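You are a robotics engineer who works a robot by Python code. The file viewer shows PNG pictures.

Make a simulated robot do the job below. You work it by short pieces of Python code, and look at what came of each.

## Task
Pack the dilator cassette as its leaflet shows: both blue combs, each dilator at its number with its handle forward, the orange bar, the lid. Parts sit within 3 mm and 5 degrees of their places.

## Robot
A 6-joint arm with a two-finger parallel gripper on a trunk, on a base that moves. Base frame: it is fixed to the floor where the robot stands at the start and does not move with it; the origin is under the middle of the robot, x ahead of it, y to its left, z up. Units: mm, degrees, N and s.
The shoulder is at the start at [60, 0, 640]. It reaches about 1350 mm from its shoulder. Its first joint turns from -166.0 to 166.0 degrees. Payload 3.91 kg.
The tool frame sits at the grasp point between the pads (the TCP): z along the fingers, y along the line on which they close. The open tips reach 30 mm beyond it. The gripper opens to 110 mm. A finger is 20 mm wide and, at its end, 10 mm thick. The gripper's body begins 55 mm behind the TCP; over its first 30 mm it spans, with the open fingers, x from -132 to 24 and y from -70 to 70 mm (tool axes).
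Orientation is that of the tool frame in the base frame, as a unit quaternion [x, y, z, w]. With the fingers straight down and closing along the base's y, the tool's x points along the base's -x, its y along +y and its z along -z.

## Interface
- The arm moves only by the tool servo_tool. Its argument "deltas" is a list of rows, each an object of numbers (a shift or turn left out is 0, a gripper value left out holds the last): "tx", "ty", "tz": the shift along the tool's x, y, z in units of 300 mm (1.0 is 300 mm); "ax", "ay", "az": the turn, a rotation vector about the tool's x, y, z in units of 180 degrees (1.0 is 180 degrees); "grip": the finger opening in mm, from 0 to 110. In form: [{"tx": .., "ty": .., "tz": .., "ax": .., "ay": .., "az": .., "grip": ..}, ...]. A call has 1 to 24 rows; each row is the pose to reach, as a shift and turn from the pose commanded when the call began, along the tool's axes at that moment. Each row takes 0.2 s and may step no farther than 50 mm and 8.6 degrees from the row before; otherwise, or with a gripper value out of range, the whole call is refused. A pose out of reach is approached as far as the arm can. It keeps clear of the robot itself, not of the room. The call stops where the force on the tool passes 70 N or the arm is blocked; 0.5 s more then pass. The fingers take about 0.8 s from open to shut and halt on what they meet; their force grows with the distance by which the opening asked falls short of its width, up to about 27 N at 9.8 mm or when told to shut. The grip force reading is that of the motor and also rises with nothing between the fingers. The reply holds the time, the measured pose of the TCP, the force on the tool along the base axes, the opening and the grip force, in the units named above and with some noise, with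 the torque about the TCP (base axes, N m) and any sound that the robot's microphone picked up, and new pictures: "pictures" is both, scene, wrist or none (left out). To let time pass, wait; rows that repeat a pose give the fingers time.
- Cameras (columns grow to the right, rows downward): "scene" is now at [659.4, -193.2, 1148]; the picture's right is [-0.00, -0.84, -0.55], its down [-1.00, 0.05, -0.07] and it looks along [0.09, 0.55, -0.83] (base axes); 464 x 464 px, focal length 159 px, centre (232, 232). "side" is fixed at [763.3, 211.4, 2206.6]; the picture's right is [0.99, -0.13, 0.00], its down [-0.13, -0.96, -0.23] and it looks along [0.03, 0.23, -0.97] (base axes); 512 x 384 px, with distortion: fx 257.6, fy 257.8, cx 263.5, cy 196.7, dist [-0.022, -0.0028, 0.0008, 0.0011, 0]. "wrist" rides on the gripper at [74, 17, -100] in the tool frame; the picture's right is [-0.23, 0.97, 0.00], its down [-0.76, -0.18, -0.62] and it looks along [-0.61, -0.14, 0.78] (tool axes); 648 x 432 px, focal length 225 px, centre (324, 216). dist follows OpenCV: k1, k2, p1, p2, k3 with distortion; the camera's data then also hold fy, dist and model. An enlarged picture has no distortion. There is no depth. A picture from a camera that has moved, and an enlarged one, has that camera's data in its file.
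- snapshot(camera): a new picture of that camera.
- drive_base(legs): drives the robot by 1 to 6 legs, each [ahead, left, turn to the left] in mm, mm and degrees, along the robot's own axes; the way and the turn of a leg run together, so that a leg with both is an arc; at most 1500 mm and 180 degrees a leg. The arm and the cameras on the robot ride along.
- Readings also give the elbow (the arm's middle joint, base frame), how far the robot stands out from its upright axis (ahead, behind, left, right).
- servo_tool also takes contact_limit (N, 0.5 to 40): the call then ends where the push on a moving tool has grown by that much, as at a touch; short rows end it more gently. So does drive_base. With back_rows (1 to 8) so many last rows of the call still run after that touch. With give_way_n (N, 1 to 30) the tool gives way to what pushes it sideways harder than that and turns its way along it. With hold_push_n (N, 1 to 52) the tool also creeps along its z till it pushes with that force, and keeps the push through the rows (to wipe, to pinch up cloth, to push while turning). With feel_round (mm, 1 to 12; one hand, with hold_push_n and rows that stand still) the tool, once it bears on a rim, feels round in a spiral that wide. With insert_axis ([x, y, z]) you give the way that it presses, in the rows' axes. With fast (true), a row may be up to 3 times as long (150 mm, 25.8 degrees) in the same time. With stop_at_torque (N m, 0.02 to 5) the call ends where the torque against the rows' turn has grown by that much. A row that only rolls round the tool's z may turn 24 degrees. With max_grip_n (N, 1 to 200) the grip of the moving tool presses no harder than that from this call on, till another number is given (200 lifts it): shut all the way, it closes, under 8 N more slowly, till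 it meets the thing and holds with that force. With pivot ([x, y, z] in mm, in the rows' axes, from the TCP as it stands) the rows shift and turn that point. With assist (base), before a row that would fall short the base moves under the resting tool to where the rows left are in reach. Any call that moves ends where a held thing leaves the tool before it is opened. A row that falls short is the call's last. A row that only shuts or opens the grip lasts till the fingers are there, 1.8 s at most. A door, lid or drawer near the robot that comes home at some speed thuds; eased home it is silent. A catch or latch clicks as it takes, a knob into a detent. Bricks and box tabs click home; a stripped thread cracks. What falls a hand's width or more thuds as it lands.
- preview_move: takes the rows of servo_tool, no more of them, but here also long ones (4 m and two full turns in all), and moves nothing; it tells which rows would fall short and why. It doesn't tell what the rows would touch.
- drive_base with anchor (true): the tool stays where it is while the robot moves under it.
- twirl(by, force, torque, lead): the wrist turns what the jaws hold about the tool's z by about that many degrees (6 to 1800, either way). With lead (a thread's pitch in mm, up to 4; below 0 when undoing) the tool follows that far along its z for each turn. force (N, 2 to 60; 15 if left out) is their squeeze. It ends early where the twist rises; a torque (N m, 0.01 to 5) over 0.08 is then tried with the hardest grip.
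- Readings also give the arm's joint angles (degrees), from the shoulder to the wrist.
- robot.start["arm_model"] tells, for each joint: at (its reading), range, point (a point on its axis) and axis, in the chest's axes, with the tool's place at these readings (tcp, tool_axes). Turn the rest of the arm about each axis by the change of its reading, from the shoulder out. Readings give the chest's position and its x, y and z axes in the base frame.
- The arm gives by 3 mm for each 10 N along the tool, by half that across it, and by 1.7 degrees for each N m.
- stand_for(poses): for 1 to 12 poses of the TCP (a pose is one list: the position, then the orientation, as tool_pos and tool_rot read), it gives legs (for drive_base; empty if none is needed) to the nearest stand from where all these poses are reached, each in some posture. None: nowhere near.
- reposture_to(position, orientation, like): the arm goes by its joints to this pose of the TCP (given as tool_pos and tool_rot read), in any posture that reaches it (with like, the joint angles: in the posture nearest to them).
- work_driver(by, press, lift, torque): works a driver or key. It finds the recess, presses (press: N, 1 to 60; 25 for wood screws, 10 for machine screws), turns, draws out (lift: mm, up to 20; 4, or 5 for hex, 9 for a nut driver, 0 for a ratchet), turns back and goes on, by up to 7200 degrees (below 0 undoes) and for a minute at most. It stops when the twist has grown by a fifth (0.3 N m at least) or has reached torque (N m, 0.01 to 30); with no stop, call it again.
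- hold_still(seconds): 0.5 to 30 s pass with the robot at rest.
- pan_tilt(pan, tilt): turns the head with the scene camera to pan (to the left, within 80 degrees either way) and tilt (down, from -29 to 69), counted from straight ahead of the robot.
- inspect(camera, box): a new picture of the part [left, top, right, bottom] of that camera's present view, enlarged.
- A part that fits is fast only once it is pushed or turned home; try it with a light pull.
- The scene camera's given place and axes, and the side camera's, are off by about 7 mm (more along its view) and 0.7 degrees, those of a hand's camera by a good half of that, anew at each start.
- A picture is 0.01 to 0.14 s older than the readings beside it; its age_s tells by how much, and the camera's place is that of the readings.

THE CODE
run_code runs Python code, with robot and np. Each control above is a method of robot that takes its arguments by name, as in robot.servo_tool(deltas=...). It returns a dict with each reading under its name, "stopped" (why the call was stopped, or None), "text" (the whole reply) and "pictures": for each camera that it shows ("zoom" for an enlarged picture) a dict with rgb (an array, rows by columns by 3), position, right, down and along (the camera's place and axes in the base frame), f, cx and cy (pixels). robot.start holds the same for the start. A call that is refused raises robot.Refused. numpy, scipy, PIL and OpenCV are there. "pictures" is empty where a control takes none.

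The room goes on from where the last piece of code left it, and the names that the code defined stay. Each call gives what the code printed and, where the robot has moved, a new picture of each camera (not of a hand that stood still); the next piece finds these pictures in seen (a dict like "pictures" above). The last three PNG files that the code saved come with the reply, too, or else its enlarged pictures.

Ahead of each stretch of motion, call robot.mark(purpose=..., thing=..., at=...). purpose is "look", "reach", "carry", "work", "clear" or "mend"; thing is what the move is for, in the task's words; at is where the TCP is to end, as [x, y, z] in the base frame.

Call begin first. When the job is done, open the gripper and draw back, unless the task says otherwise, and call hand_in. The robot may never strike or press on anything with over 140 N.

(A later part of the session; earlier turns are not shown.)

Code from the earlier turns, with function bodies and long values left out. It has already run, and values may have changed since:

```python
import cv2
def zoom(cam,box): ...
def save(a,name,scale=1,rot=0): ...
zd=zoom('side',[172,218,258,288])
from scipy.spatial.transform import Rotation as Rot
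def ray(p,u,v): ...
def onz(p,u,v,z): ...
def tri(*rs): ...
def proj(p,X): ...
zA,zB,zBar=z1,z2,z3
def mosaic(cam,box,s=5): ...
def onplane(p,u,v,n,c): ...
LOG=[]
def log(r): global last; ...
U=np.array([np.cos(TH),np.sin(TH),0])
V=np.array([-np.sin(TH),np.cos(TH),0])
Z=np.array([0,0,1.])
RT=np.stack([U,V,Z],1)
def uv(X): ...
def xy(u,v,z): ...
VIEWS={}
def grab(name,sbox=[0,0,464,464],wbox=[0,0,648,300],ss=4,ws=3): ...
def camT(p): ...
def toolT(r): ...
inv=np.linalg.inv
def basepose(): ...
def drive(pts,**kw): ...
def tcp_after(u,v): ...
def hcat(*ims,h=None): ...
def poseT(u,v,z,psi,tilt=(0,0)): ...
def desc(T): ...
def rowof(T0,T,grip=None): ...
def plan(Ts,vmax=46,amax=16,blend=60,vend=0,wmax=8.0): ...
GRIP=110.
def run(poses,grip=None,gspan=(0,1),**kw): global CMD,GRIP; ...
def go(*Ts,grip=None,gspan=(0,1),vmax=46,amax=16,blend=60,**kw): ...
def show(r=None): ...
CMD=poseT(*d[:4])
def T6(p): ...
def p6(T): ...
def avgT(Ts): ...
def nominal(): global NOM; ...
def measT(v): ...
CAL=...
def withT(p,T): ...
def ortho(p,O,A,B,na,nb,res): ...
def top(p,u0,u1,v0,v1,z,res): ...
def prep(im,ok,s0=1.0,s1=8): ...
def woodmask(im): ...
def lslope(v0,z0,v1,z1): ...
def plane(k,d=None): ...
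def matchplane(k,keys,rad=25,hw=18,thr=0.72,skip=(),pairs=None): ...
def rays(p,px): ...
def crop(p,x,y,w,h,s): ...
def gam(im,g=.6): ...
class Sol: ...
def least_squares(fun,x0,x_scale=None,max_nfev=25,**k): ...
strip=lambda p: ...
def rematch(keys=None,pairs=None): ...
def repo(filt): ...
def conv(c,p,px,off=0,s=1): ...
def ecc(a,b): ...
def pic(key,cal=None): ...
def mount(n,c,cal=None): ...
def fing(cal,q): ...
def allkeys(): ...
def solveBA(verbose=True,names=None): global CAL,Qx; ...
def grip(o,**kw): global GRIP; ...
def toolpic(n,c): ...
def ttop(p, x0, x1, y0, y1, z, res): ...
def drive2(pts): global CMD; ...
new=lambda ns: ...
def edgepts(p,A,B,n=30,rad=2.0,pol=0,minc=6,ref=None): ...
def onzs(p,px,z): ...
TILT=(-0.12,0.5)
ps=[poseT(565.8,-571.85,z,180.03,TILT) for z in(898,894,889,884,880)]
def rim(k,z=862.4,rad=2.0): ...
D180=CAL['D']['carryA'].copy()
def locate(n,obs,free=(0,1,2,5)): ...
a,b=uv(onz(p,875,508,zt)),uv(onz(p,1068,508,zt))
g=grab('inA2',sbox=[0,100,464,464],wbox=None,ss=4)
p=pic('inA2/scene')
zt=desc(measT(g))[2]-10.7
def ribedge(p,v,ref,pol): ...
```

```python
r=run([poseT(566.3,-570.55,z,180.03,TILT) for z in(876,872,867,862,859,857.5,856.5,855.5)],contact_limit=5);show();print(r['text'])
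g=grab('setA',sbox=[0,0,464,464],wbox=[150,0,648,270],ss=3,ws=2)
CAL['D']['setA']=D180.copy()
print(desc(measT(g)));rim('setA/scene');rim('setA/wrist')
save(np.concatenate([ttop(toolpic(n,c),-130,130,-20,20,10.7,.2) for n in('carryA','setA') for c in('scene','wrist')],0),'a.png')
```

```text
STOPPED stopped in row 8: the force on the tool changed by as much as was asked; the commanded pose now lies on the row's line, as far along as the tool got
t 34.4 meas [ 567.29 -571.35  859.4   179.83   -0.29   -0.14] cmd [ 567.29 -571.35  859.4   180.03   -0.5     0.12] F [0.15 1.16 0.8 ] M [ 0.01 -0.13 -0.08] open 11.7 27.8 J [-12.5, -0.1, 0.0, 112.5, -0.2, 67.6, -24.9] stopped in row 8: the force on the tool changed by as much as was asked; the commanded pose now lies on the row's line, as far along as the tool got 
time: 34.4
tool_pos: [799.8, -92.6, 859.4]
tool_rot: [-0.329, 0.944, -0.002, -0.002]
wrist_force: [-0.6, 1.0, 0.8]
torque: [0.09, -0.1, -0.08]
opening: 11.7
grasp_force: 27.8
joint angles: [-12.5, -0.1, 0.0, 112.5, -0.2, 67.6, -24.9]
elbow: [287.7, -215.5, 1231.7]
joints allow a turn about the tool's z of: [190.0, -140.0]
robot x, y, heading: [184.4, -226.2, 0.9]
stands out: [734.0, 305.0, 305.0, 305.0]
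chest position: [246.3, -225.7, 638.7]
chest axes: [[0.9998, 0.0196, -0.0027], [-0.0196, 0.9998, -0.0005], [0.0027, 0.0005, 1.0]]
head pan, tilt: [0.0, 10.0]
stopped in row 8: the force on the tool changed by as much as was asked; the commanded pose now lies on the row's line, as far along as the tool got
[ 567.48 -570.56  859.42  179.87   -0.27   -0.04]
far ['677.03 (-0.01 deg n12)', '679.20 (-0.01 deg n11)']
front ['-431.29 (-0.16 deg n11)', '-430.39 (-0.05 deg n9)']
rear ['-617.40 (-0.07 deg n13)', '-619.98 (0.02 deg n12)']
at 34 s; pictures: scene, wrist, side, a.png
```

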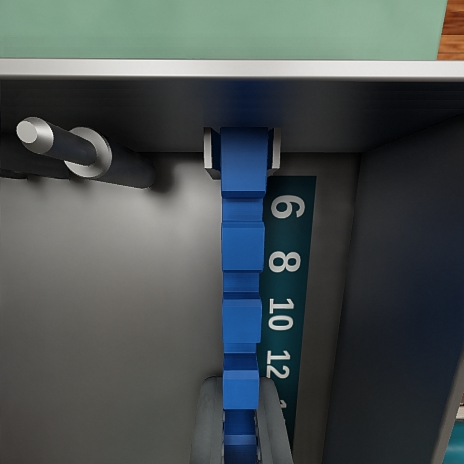

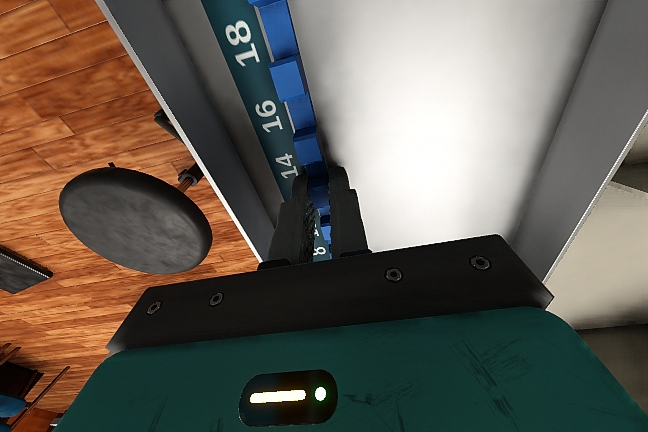

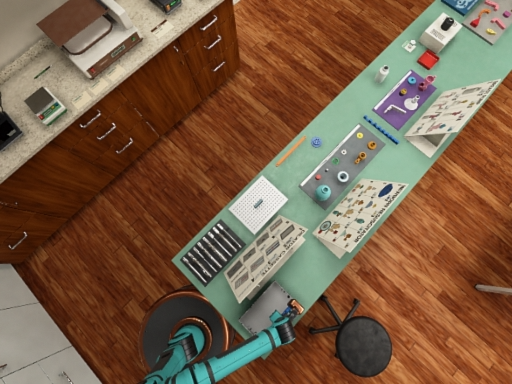

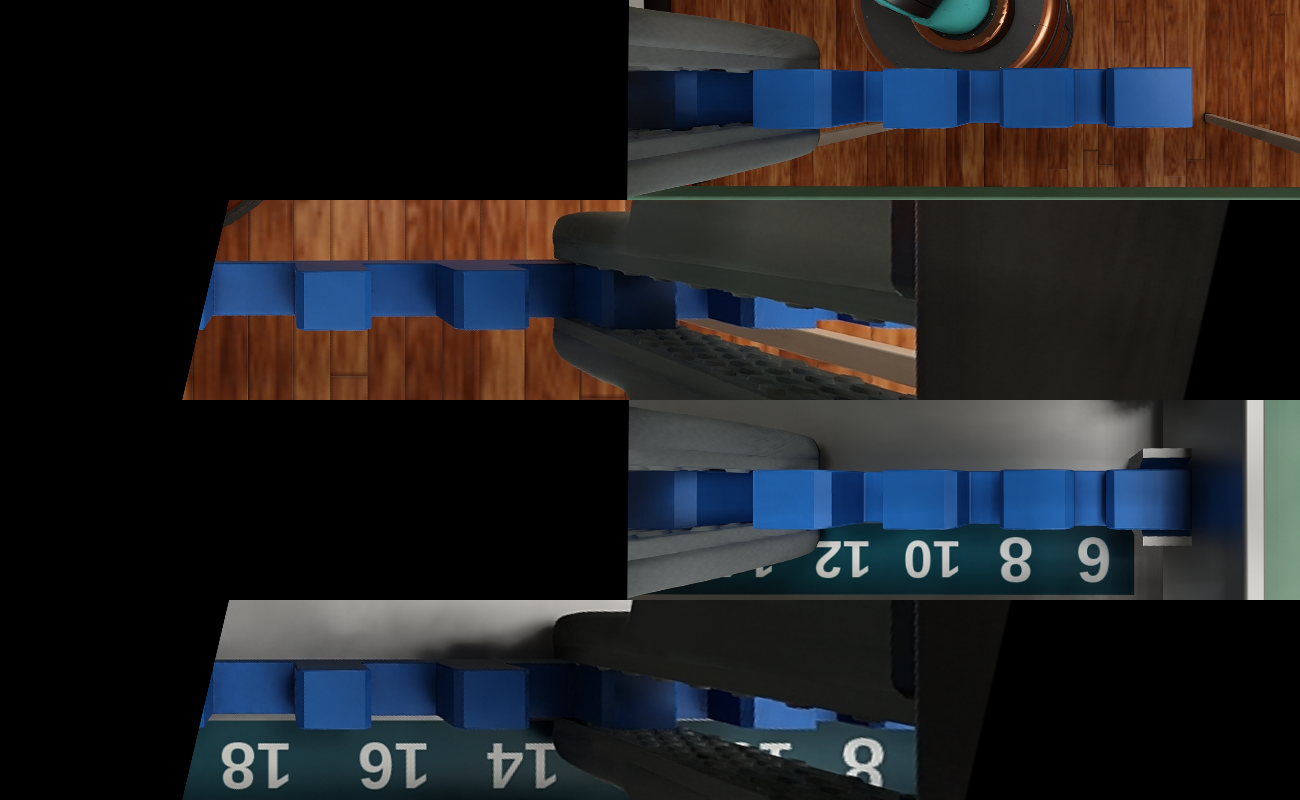

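```python
def run(poses,grip=None,gspan=(0,1),**kw):
    global CMD,GRIP
    n=len(poses);i=0
    while i<n:
        m=min(24,n-i);off=np.array(last['tool_pos'])-CMD[:3,3]
        gs=[None if grip is None else (grip if (j+1)/n>=gspan[0] else None) for j in range(i,i+m)]
        r=log(robot.servo_tool(deltas=[rowof(CMD,T,g) for T,g in zip(poses[i:i+m],gs)],**kw))
        if r['stopped']:
            import re
            k=re.search(r'row (\d+)',r['stopped']);k=int(k.group(1))-1 if k else 0
            T=poses[i+k].copy();a=(poses[i+k-1] if k else CMD)[:3,3];d=T[:3,3]-a;d/=np.linalg.norm(d)+1e-9
            T[:3,3]=a+d*((np.array(r['tool_pos'])-off-a)@d);CMD=T;break
        CMD=poses[i+m-1]; LOG[-1]['cmd']=CMD.copy(); i+=m
    if grip is not None: GRIP=grip
    return r
def show(r=None):
    r=r or last
    known=('time','tool_','wrist_f','torque','opening','grasp_f','joint','elbow','robot x','stands','chest','head pan')
    print('t',r['time'],'meas',desc(toolT(r)),'cmd',desc(CMD),'F',uv(r['wrist_force']),'M',uv(r['torque']),'open',r['opening'],r['grasp_force'],'J',r['joint angles'],[l[:90] for l in r['text'].split('\n') if not l.startswith(known)] or '')
CMD=poseT(566.3,-570.55,857.7,180.03,TILT)
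robot.mark(purpose='clear',thing='blue comb',at=list(xy(315,-535,960)))
grip(30);show()
go(poseT(566.3,-570.55,945,180),poseT(315,-535,960,180),blend=45);show()
g=grab('afterA',sbox=[60,0,400,300],wbox=None,ss=4)
sd_=pic('side')
zB2=withT(zB,CAL['F']['side'])
print('leaf3',uv(onz(zB2,870/2,491/2,820)),'B ends',uv(onz(zB2,280/2,163/2,841.3)),uv(onz(zB2,799/2,576/2,841.3)))
save(top(sd_,1560,1900,-500,-120,841.3,.4),'a.png')
zz=withT(zoom('side',[228,280,314,350]),CAL['F']['side']);save(top(zz,410,690,-630,-420,848,.3),'b.png')
```

```text
t 35.0 meas [ 567.12 -571.72  859.1   179.83   -0.36    0.01] cmd [ 566.3  -570.55  857.7   180.03   -0.5     0.12] F [ 0.36 -0.03 -0.3 ] M [-0.03 -0.02  0.02] open 30.3 0.0 J [-12.4, -0.1, 0.0, 112.5, -0.2, 67.6, -24.9] ['mean force: [-0.65, 0.1, 0.26]']
t 37.5 meas [ 314.64 -536.64  962.7   179.83    0.      0.  ] cmd [ 315. -535.  960.  180.   -0.   -0.] F [-0.11 -0.3  -0.2 ] M [ 0.   -0.03  0.02] open 30.3 0.0 J [0.6, -25.5, 0.0, 123.1, 0.0, 82.3, -38.0] 
leaf3 [1782.15 -427.08  820.  ] B ends [1719.44 -177.35  841.3 ] [1719.37 -427.04  841.3 ]
at 37 s; pictures: scene, wrist, side, a.png, b.png
```

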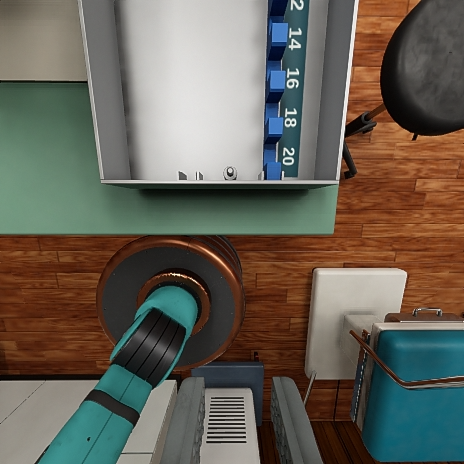

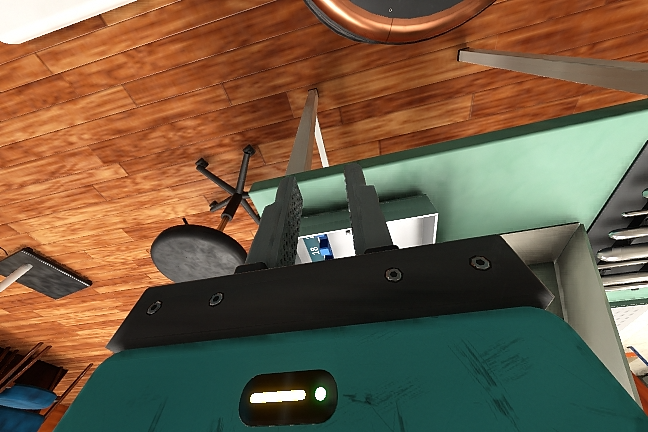

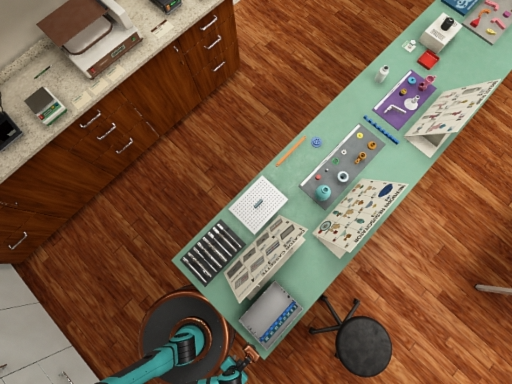

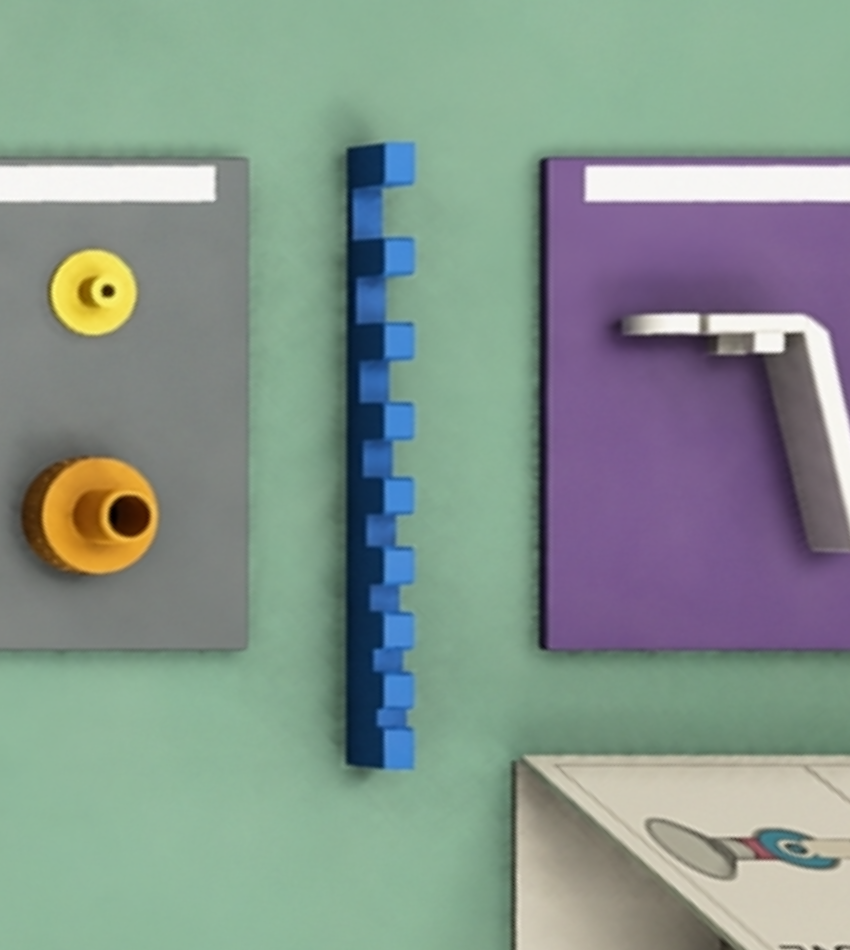

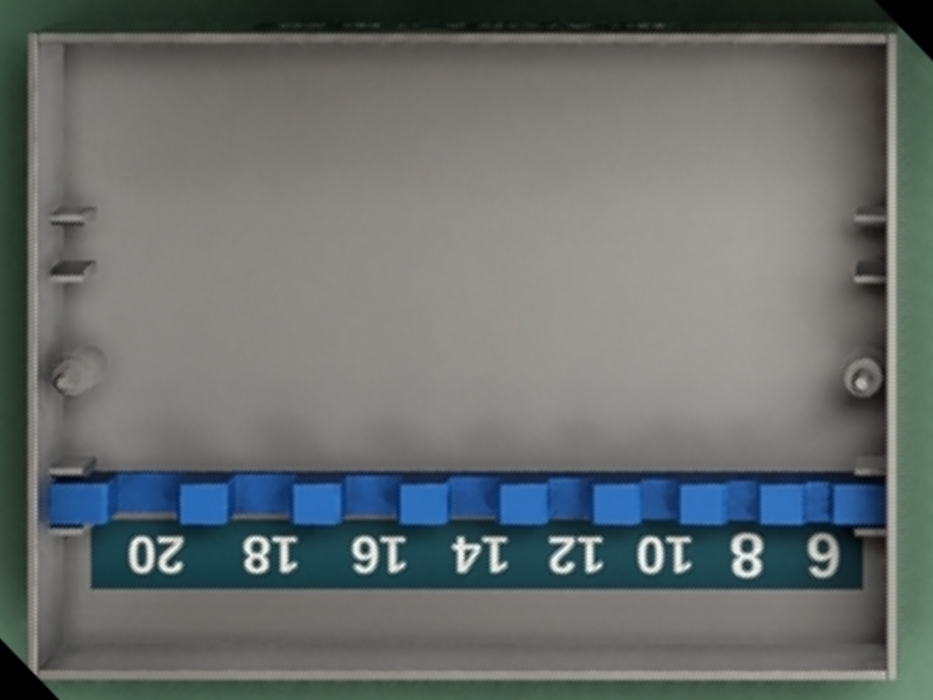

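```python
robot.mark(purpose='reach',thing='blue comb',at=list(xy(1719.4,-318.5,852.5)))
drive2([(60,385),(1090,385)]);show()
ps=plan([CMD,poseT(1719.4,-318.5,960,90),poseT(1719.4,-318.5,895,90)],blend=50)
pv=robot.preview_move(deltas=[rowof(CMD,T) for T in ps]+[rowof(CMD,poseT(1719.4,-318.5,850,90))])['text'];print(len(ps),pv)
if not last['stopped'] and 'every row' in pv:
    run(ps);show()
    g=grab('hoverB',wbox=[0,0,648,300])
    print(desc(measT(g)))
    zt=desc(measT(g))[2]-841.3
    save(np.concatenate([ttop(toolpic('hoverB',c),-130,160,-20,20,zt,.2) for c in('scene','wrist')],0),'a.png')
    save(gam(crop(g['scene'],760,1480,400,80,4)['rgb']),'b.png')
```

```text
base [1096.87  359.41    0.  ] -0.0 None
t 46.2 meas [1407.5   107.21  961.6   178.96    0.07   -0.15] cmd [1405.12  111.49  960.    179.12   -0.     -0.  ] F [-0.69  0.42  0.2 ] M [ 0.02  0.01 -0.02] open 30.3 0.0 J [0.6, -25.5, 0.0, 123.1, -0.1, 82.3, -38.0] 
16 every row is in reach
t 50.3 meas [1721.23 -322.37  895.3    90.06   -0.16   -0.2 ] cmd [1719.4 -318.5  895.    90.    -0.     0. ] F [-0.25  0.33  0.2 ] M [0.02 0.04 0.  ] open 30.3 0.1 J [9.7, 26.8, 0.0, 72.3, -0.2, 80.5, 42.0] 
[1721.22 -322.71  896.31   89.98   -0.05   -0.17]
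at 50 s; pictures: scene, wrist, side, a.png, b.png
```

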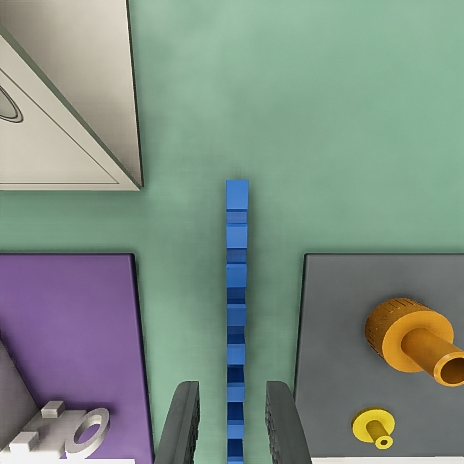

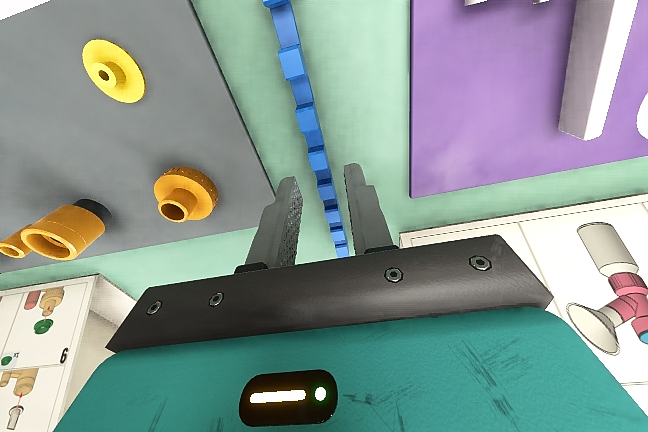

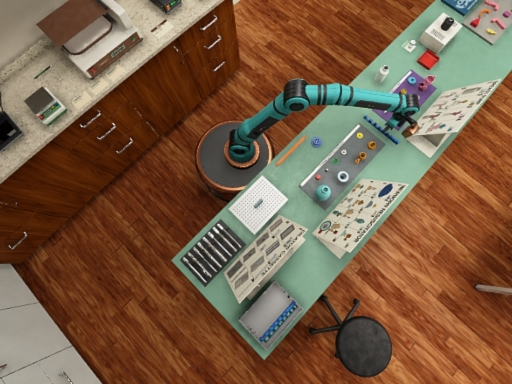

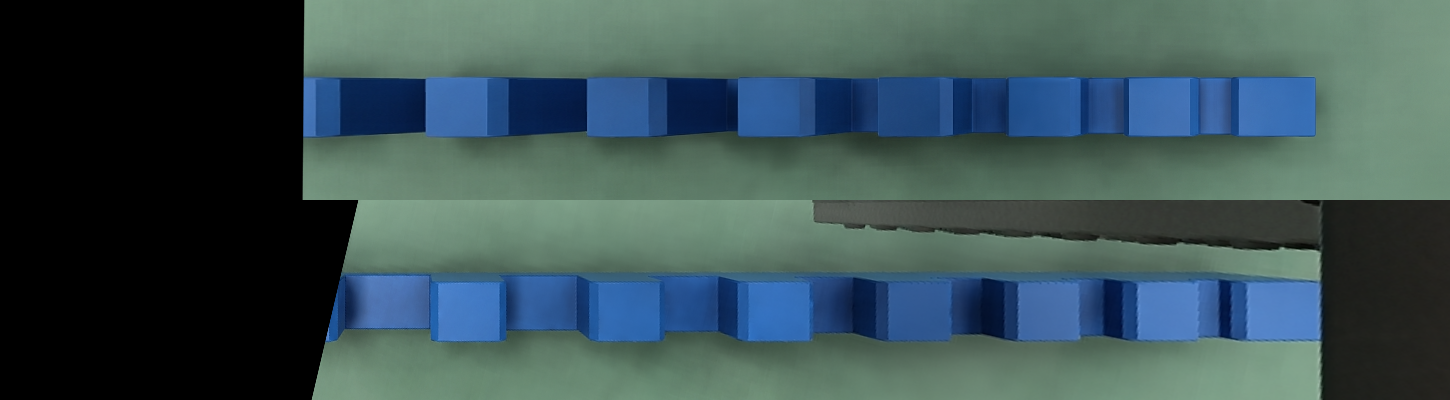

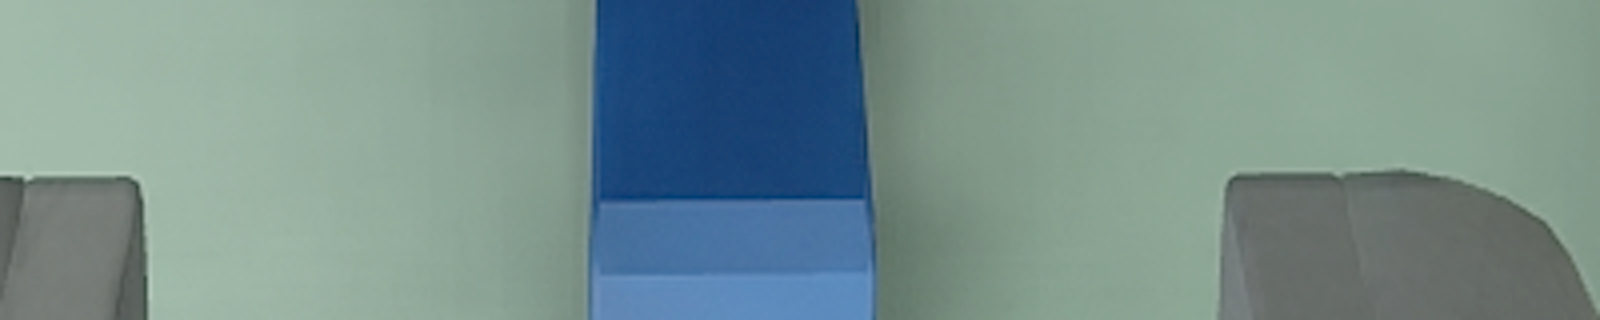

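```python
def Dof(psi):
    return T6(np.r_[(Rot.from_euler('z',psi-141.4,degrees=True).as_matrix()-np.eye(3))@[2.05,-1.65,0],0,0,0])
_grab=grab
def grab(name,**k):
    g=_grab(name,**k);CAL['T'][name]=measT(g);CAL['D'][name]=Dof(desc(CAL['T'][name])[3]);return g
CAL['D']['hoverB']=Dof(90)
go(poseT(1717.15,-314.9,875,90),poseT(1717.15,-314.9,851.5,90),vmax=25,amax=10,blend=8);show()
grip(0);show()
g=grab('gripB',sbox=[120,0,350,464],wbox=[220,0,440,270],ss=4,ws=3);print(desc(CAL['T']['gripB']))
if 10<last['opening']<13:
    b=uv(basepose()[0]);d=desc(CMD)
    robot.mark(purpose='carry',thing='blue comb',at=list(xy(567,-494.5,859)))
    go(poseT(d[0],d[1],975,d[3]),poseT(b[0]+310,b[1]-215,975,180),blend=50);show()
    g=grab('carryB',sbox=[120,0,350,464],wbox=[220,0,440,270],ss=4,ws=3)
    save(np.concatenate([ttop(toolpic(n,c),-130,130,-20,20,10.7,.2) for n in('gripB','carryB') for c in('scene','wrist')],0),'a.png')
```

```text
t 51.6 meas [1719.37 -317.82  854.8    90.06   -0.16   -0.2 ] cmd [1717.15 -314.9   851.5    90.     -0.     -0.  ] F [-0.59  0.22  0.2 ] M [-0.02  0.01  0.02] open 30.3 0.1 J [9.6, 26.9, 0.0, 76.7, -0.2, 76.1, 42.1] 
t 52.4 meas [1719.79 -317.77  854.9    90.06   -0.1    -0.05] cmd [1717.15 -314.9   851.5    90.     -0.     -0.  ] F [ 0.81 -0.26 -0.8 ] M [-0.02  0.   -0.01] open 11.2 26.6 J [9.6, 26.9, 0.0, 76.6, -0.2, 76.2, 42.1] ['mean force: [-0.47, -0.07, -0.25]']
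[1719.46 -318.66  854.62   90.02   -0.08   -0.08]
t 56.9 meas [1408.32  142.39  977.4   179.94    0.      0.  ] cmd [1406.65  144.45  975.    180.     -0.      0.  ] F [-0.17 -0.37 -1.1 ] M [0. 0. 0.] open 11.2 27.4 J [-4.4, -27.6, 0.0, 122.7, 0.1, 84.8, -34.0]
at 57 s; pictures: scene, wrist, side, a.png
```

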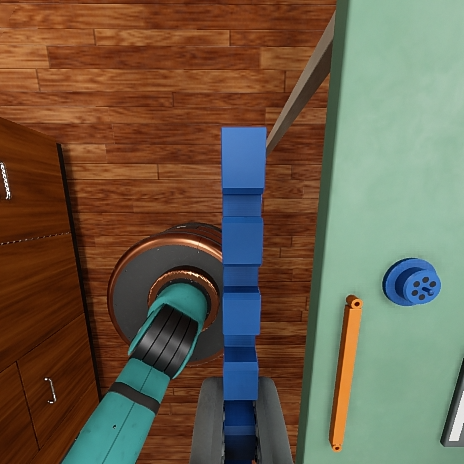

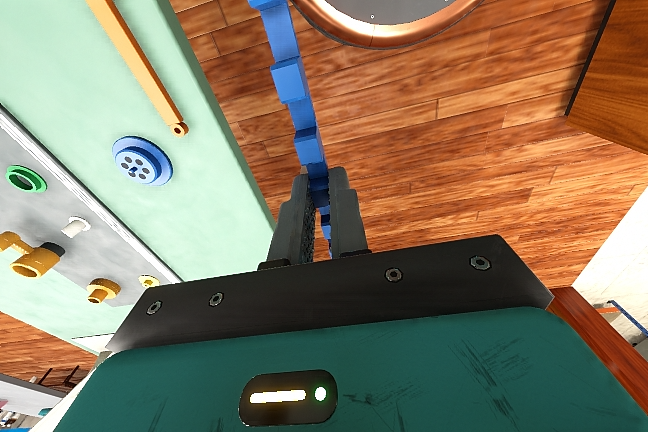

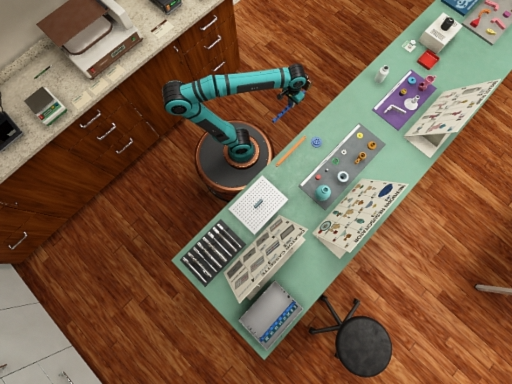

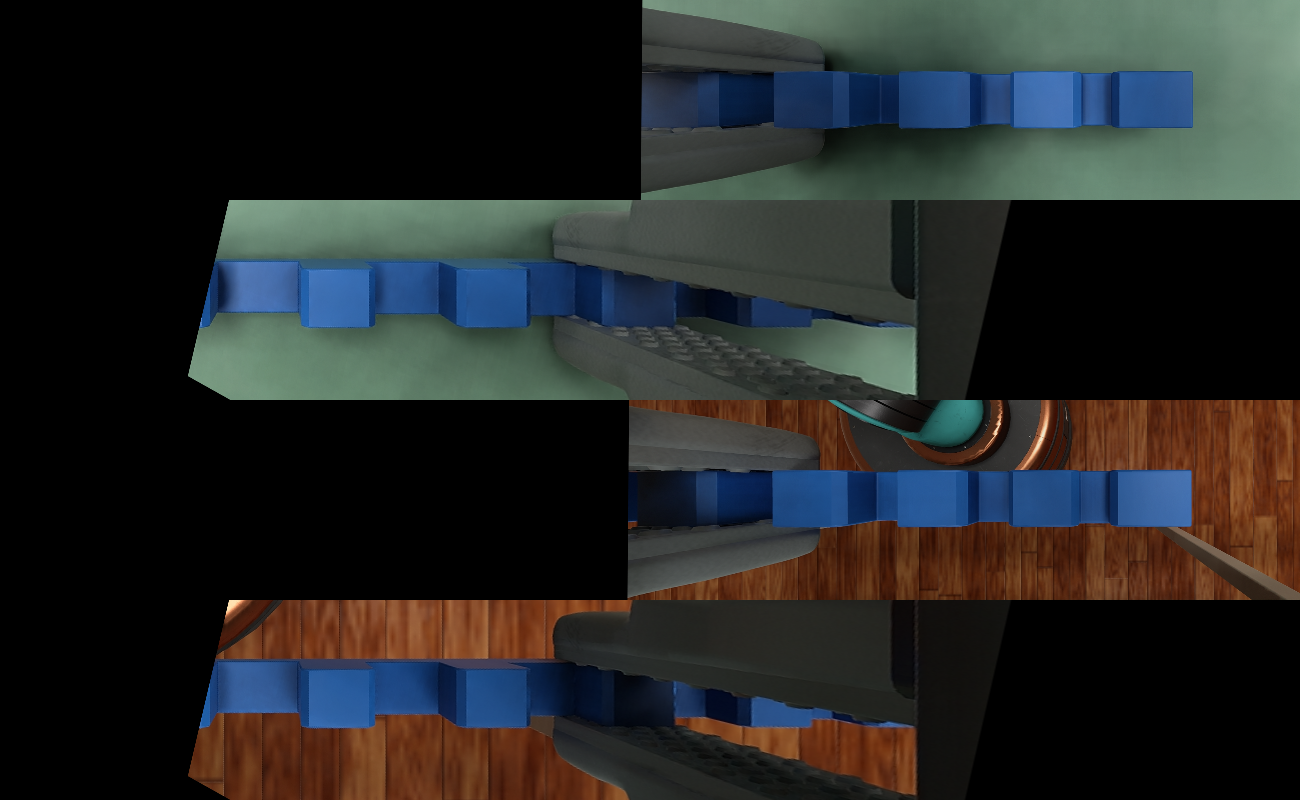

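```python
drive2([(60,380),(0,-300)]);show()
def resync():
    global CMD
    d=desc(toolT(last));CMD=CMD.copy();CMD[:2,3]=last['tool_pos'][:2]
resync()
if not last['stopped']:
    TILT=(0,0.1)
    go(poseT(565.8,-494.8,945,180,TILT),poseT(565.8,-494.8,901,180,TILT),blend=40);show()
    g=grab('overB',sbox=[0,0,464,464],wbox=[0,0,648,270],ss=4,ws=3)
    print(desc(CAL['T']['overB']));rim('overB/scene');rim('overB/wrist')
    save(g['scene']['rgb'][300:900,200:1856],'a.png')
    save(zoom('side',[180,250,340,370])['rgb'],'c.png',1.5)
```

```text
base [   3.23 -298.41    0.  ] -0.3 None
t 65.4 meas [ 313.47 -517.28  977.4   179.47    0.04    0.11] cmd [ 311.04 -516.53  975.    179.42   -0.      0.  ] F [ 0.39  0.33 -0.3 ] M [ 0.01  0.   -0.01] open 11.2 27.3 J [-4.3, -27.6, 0.0, 122.8, 0.1, 84.7, -34.0] 
t 68.6 meas [ 565.77 -493.11  902.6   179.94    0.11   -0.04] cmd [ 565.8 -494.8  901.   180.    -0.1    0. ] F [ 0.08 -0.7  -0.6 ] M [ 0.01 -0.02 -0.01] open 11.2 27.1 J [-22.0, -4.5, 0.0, 112.5, -0.1, 71.8, -16.8] 
[ 566.51 -493.13  902.74  179.88    0.12   -0.05]
far ['676.78 (-0.02 deg n23)', '678.97 (-0.01 deg n23)']
front ['-431.05 (0.01 deg n20)', '-428.12 (-0.13 deg n7)']
rear ['-616.42 (0.00 deg n5)']
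front ['-430.70 (-0.09 deg n20)', '-428.23 (-0.03 deg n20)']
rear ['-616.70 (-0.01 deg n23)', '-619.42 (-0.03 deg n23)']
at 69 s; pictures: scene, wrist, side, a.png, c.png
```

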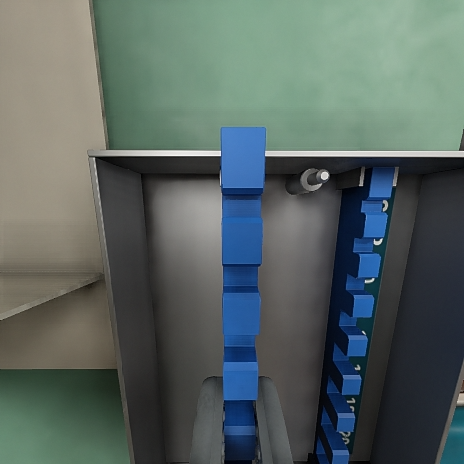

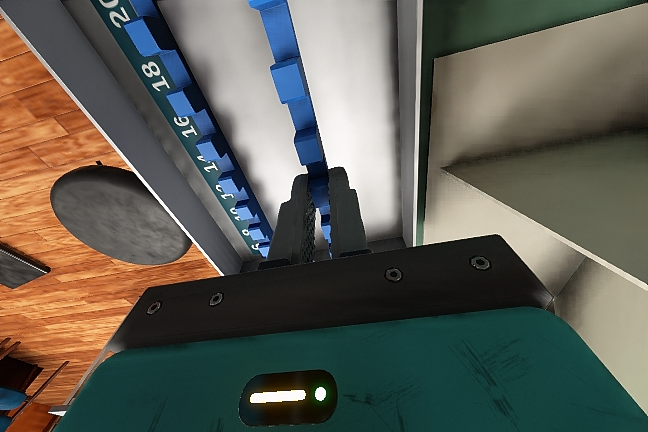

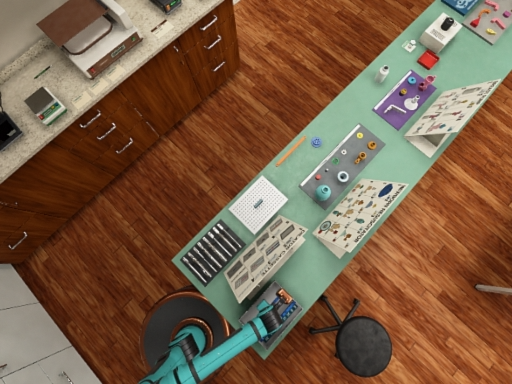

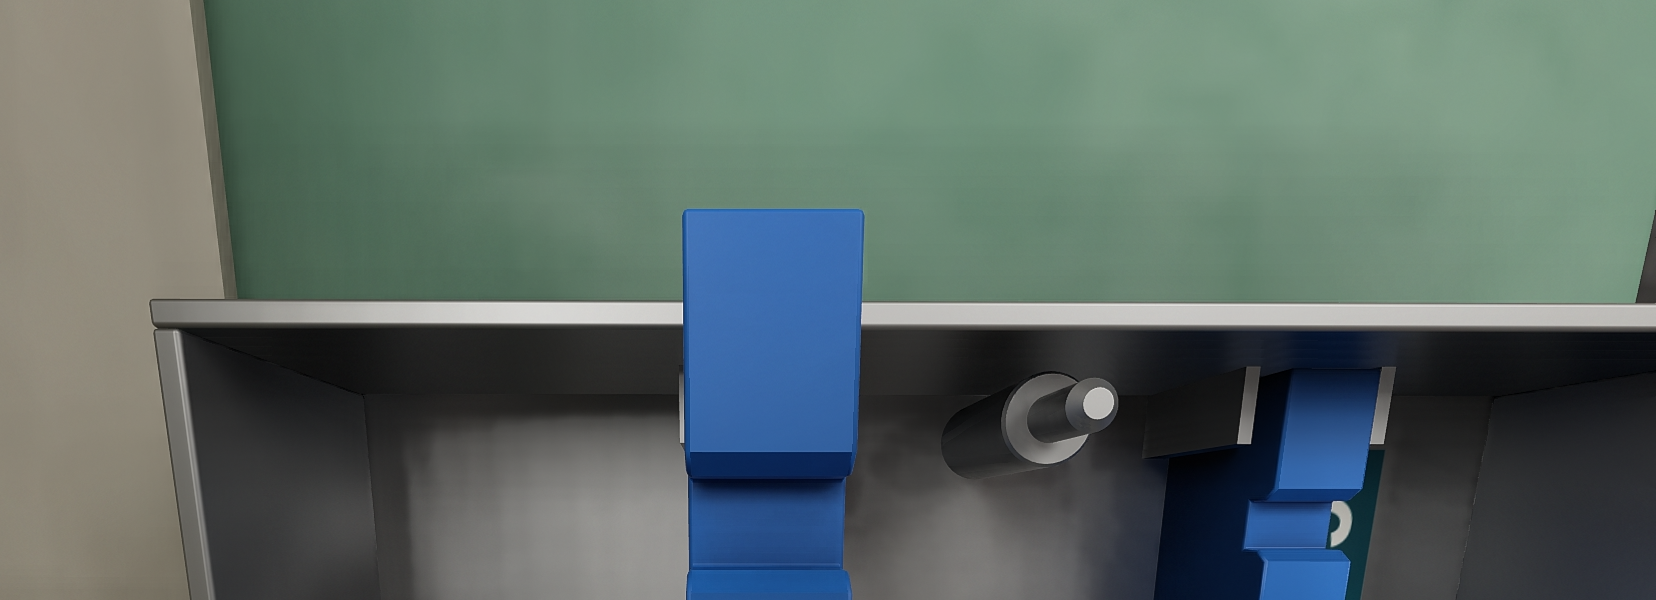

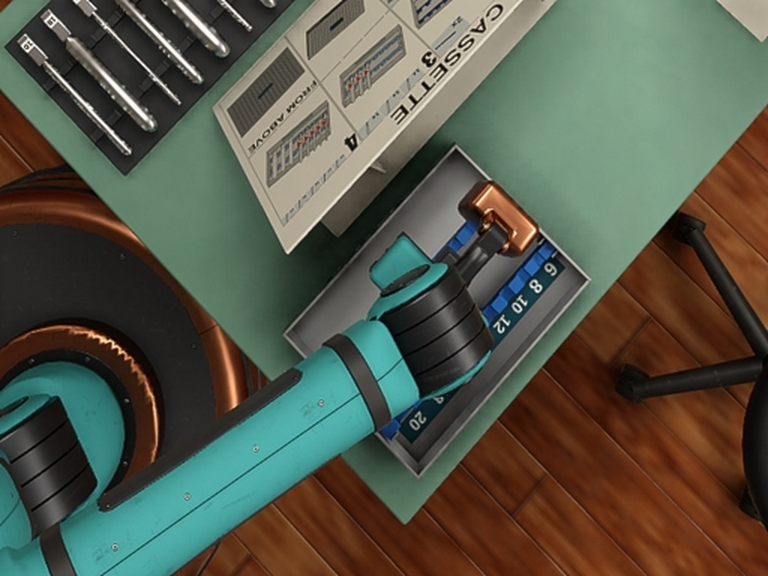

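```python
RIM=[((676.85,-612),(676.85,-437),U,1),((679.1,-612),(679.1,-437),U,-1),((424.45,-612),(424.45,-437),-U,1),((422.2,-612),(422.2,-437),-U,-1),
     ((430,-431.2),(670,-431.3),V,1),((430,-428.55),(670,-428.65),V,-1),((430,-618.0),(670,-618.1),-V,1),((430,-620.55),(670,-620.65),-V,-1)]
def locrim(n,obs=(),verbose=True):
    T0=measT(VIEWS[n]);sig=np.array([1,1,1,.06,.06,.1]);x=np.zeros(6)
    for rad in(2.2,.9):
        E=[]
        for c in('scene','wrist'):
            if c not in VIEWS[n]: continue
            v=VIEWS[n][c]
            if 'g' not in v: v['g']=cv2.cvtColor(v['rgb'],cv2.COLOR_RGB2GRAY).astype(np.float32)
            p=withT(v,T0@T6(x)@mount(n,c))
            for i,(A,B,ref,pol) in enumerate(RIM):
                A=xy(*A,862.4);B=xy(*B,862.4);e=edgepts(p,A,B,n=40,ref=ref,pol=pol,rad=rad)
                if len(e)>5: E.append((c,i,A,np.cross(Z,(B-A)/np.linalg.norm(B-A)),e))
        def f(x,rep=False):
            R=[x/sig];pp={c:withT(VIEWS[n][c],T0@T6(x)@mount(n,c)) for c in('scene','wrist') if c in VIEWS[n]}
            for c,i,A,nn,e in E:
                d=(onzs(pp[c],e,862.4)@RT.T-A)@nn
                if rep: print(c[0]+str(i),'%.2f'%np.median(d),end='; ')
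                d=d/.12;R.append(np.sign(d)*np.sqrt(2*np.log1p(d*d/2))*min(1,np.sqrt(4/len(d))))
            for c,px,X in obs: R.append((proj(pp[c],xy(*X))-px)/1.5)
            return np.concatenate(R)
        s=least_squares(f,x,sig,max_nfev=40);x=s.x
    CAL['T'][n]=T0@T6(x)
    if verbose: f(x,True);print('\nlocated',desc(CAL['T'][n]),'+-',np.sqrt(np.diag(inv(s.jac.T@s.jac)))[:3])
    return desc(CAL['T'][n])
locrim('overB')
p=pic('overB/scene')
print('pin',uv(onz(p,1298,703,862.05)),'ribs',uv(onz(p,1451,744,846.6)),uv(onz(p,1570,744,846.6)),'combA end',uv(onz(p,1535,668,848.3)))
zt=desc(CAL['T']['overB'])[2]-13.7
a,b=uv(onz(p,882,509,zt)),uv(onz(p,1064,509,zt));print(a,b,(a+b)/2)
save(np.concatenate([top(pic(k),420,690,-515,-475,zt,.2) for k in('overB/scene','overB/wrist')],0),'a.png')
```

```text
s0 -0.03; s1 0.03; s4 -0.05; s5 0.04; s6 0.03; s7 -0.42; w4 0.05; w5 -0.14; w6 0.14; w7 -0.04; 
located [ 566.45 -493.77  903.26  179.89    0.12   -0.06] +- [0.06 0.09 0.05]
pin [ 668.77 -532.33  862.05] ribs [ 666.2  -562.63  846.6 ] [ 666.22 -579.03  846.6 ] combA end [ 675.72 -571.09  848.3 ]
[ 676.2  -487.63  889.56] [ 676.24 -499.82  889.56] [ 676.22 -493.73  889.56]
at 69 s; pictures: a.png
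```

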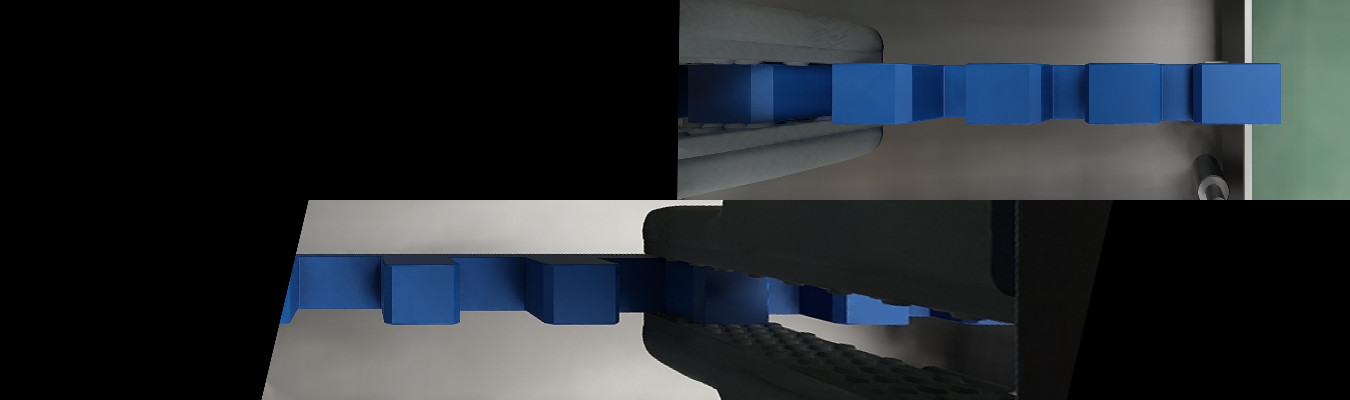

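```python
TILT=(0,0.25)
run([poseT(565.7,-494.8,z,180.0,TILT) for z in(898,894,889.5,885,881.3)],contact_limit=4);show()
g=grab('inB',sbox=[0,0,464,464],wbox=[0,0,648,270],ss=4,ws=3)
d=locrim('inB');p=pic('inB/scene');zt=d[2]-13.3
a,b=uv(onz(p,882,509,zt)),uv(onz(p,1064,509,zt));print(a,b,(a+b)/2)
save(g['scene']['rgb'][300:900,200:1856],'a.png',.7)
```

```text
t 70.1 meas [ 565.65 -493.26  884.4   179.94    0.11   -0.04] cmd [ 565.7  -494.8   881.3   180.     -0.25    0.  ] F [ 0.77 -0.48 -0.8 ] M [-0.01 -0.01  0.01] open 11.2 26.9 J [-21.9, -4.1, 0.0, 114.1, -0.1, 69.7, -16.9] 
s0 -0.04; s1 0.03; s4 -0.07; s5 0.19; w4 0.07; w5 -0.12; w6 0.13; w7 -0.09; 
located [ 565.77 -493.91  884.14  179.88    0.08   -0.07] +- [0.06 0.08 0.05]
[ 675.31 -487.81  870.84] [ 675.35 -499.88  870.84] [ 675.33 -493.85  870.84]
at 70 s; pictures: scene, wrist, side, a.png
```

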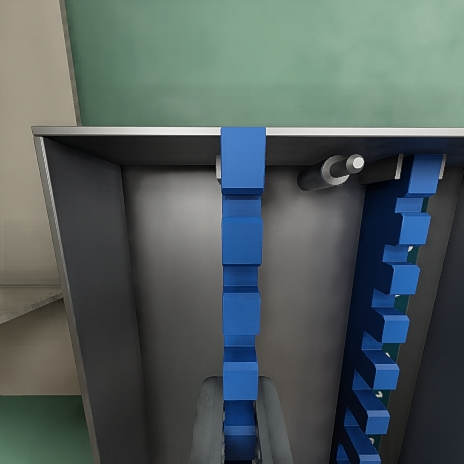

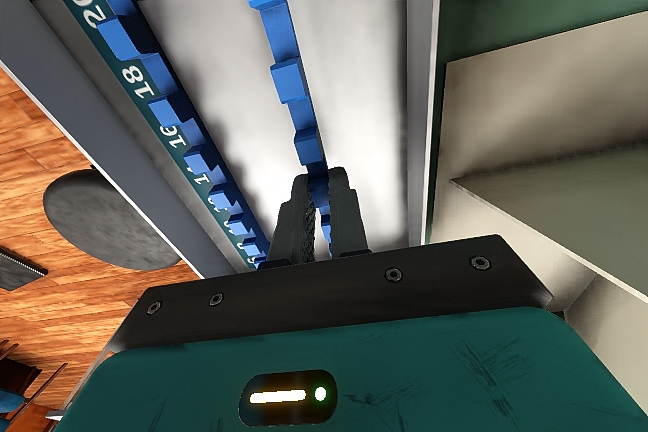

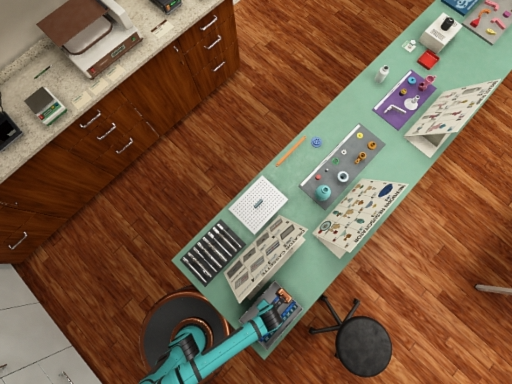

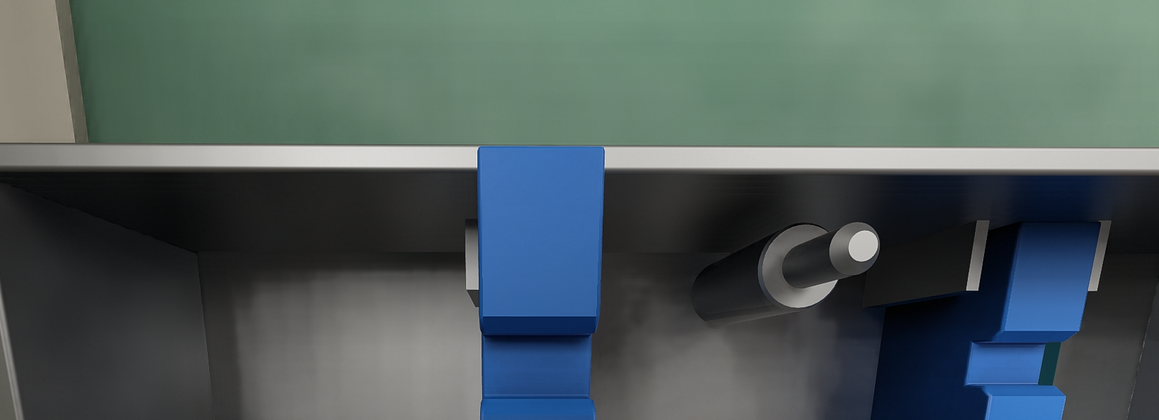

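```python
run([poseT(566.0,-495.25,z,180.0,TILT) for z in(879,875,870,865,861.5,859.5,858.3,857.3)],contact_limit=4);show()
g=grab('setB',sbox=[0,0,464,464],wbox=[0,0,648,270],ss=3,ws=3)
d=locrim('setB')
save(np.concatenate([top(pic(k),420,690,-590,-475,848.4,.25) for k in('setB/scene','setB/wrist')],0),'a.png')
```

```text
t 72.1 meas [ 564.79 -493.22  861.1   179.94    0.22   -0.08] cmd [ 566.   -495.25  857.3   180.     -0.25    0.  ] F [-1.87 -0.42  2.8 ] M [0.03 0.27 0.01] open 11.2 27.2 J [-21.9, -3.5, 0.0, 115.9, -0.1, 67.2, -16.9] 
s0 -0.04; s1 0.03; w4 0.07; w5 -0.12; w6 0.15; w7 -0.16; 
located [ 565.64 -494.48  861.37  179.88    0.14   -0.03] +- [0.11 0.08 0.09]
at 72 s; pictures: scene, wrist, side, a.png
```

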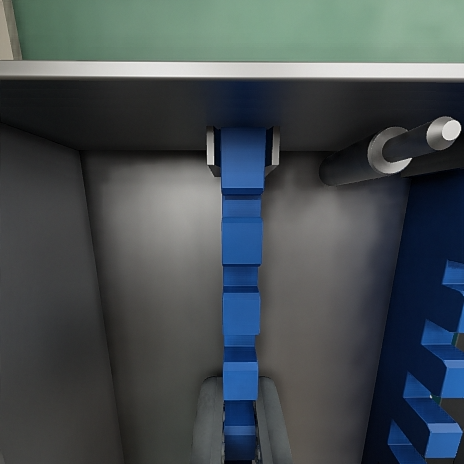

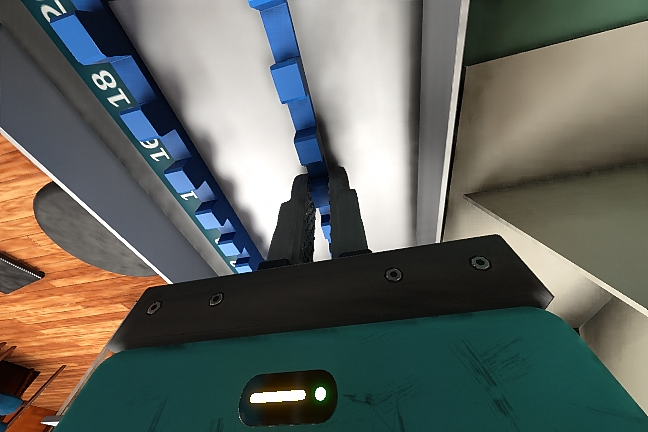

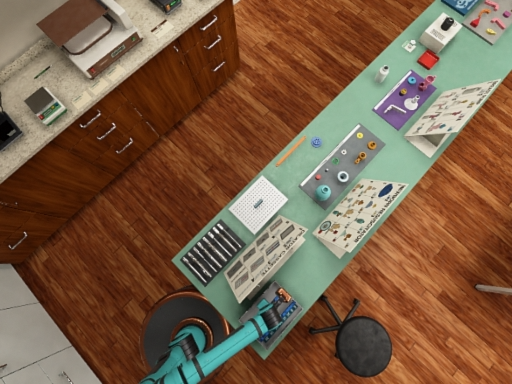

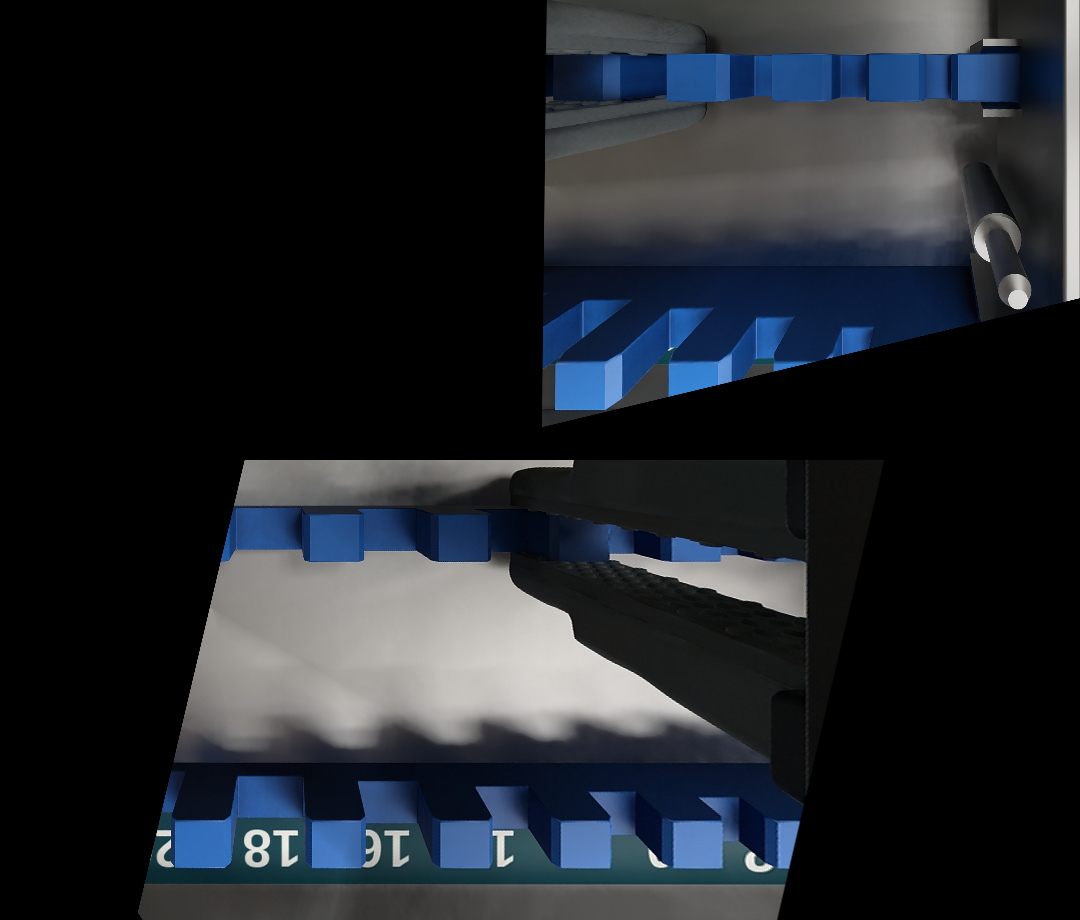

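```python
pc,pw=pic('corner/scene'),pic('corner/wrist');zd2=withT(zd,CAL['F']['side'])
print('label 10',uv(tri(ray(pc,393*2,574*2),ray(zd2,180/2,453/2))[0]),'label 12',uv(tri(ray(pc,214*2,368*2),ray(zd2,562/2,85/2))[0]))
save(top(pc,395,725,-215,15,845,.25),'a.png');save(top(pw,395,725,-215,15,845,.25),'b.png');save(top(zd2,395,725,-215,15,845,.25),'c.png')
```

```text
label 10 [430.2  -23.94 840.29] label 12 [675.59 -29.07 843.14]
at 72 s; pictures: a.png, b.png, c.png
```

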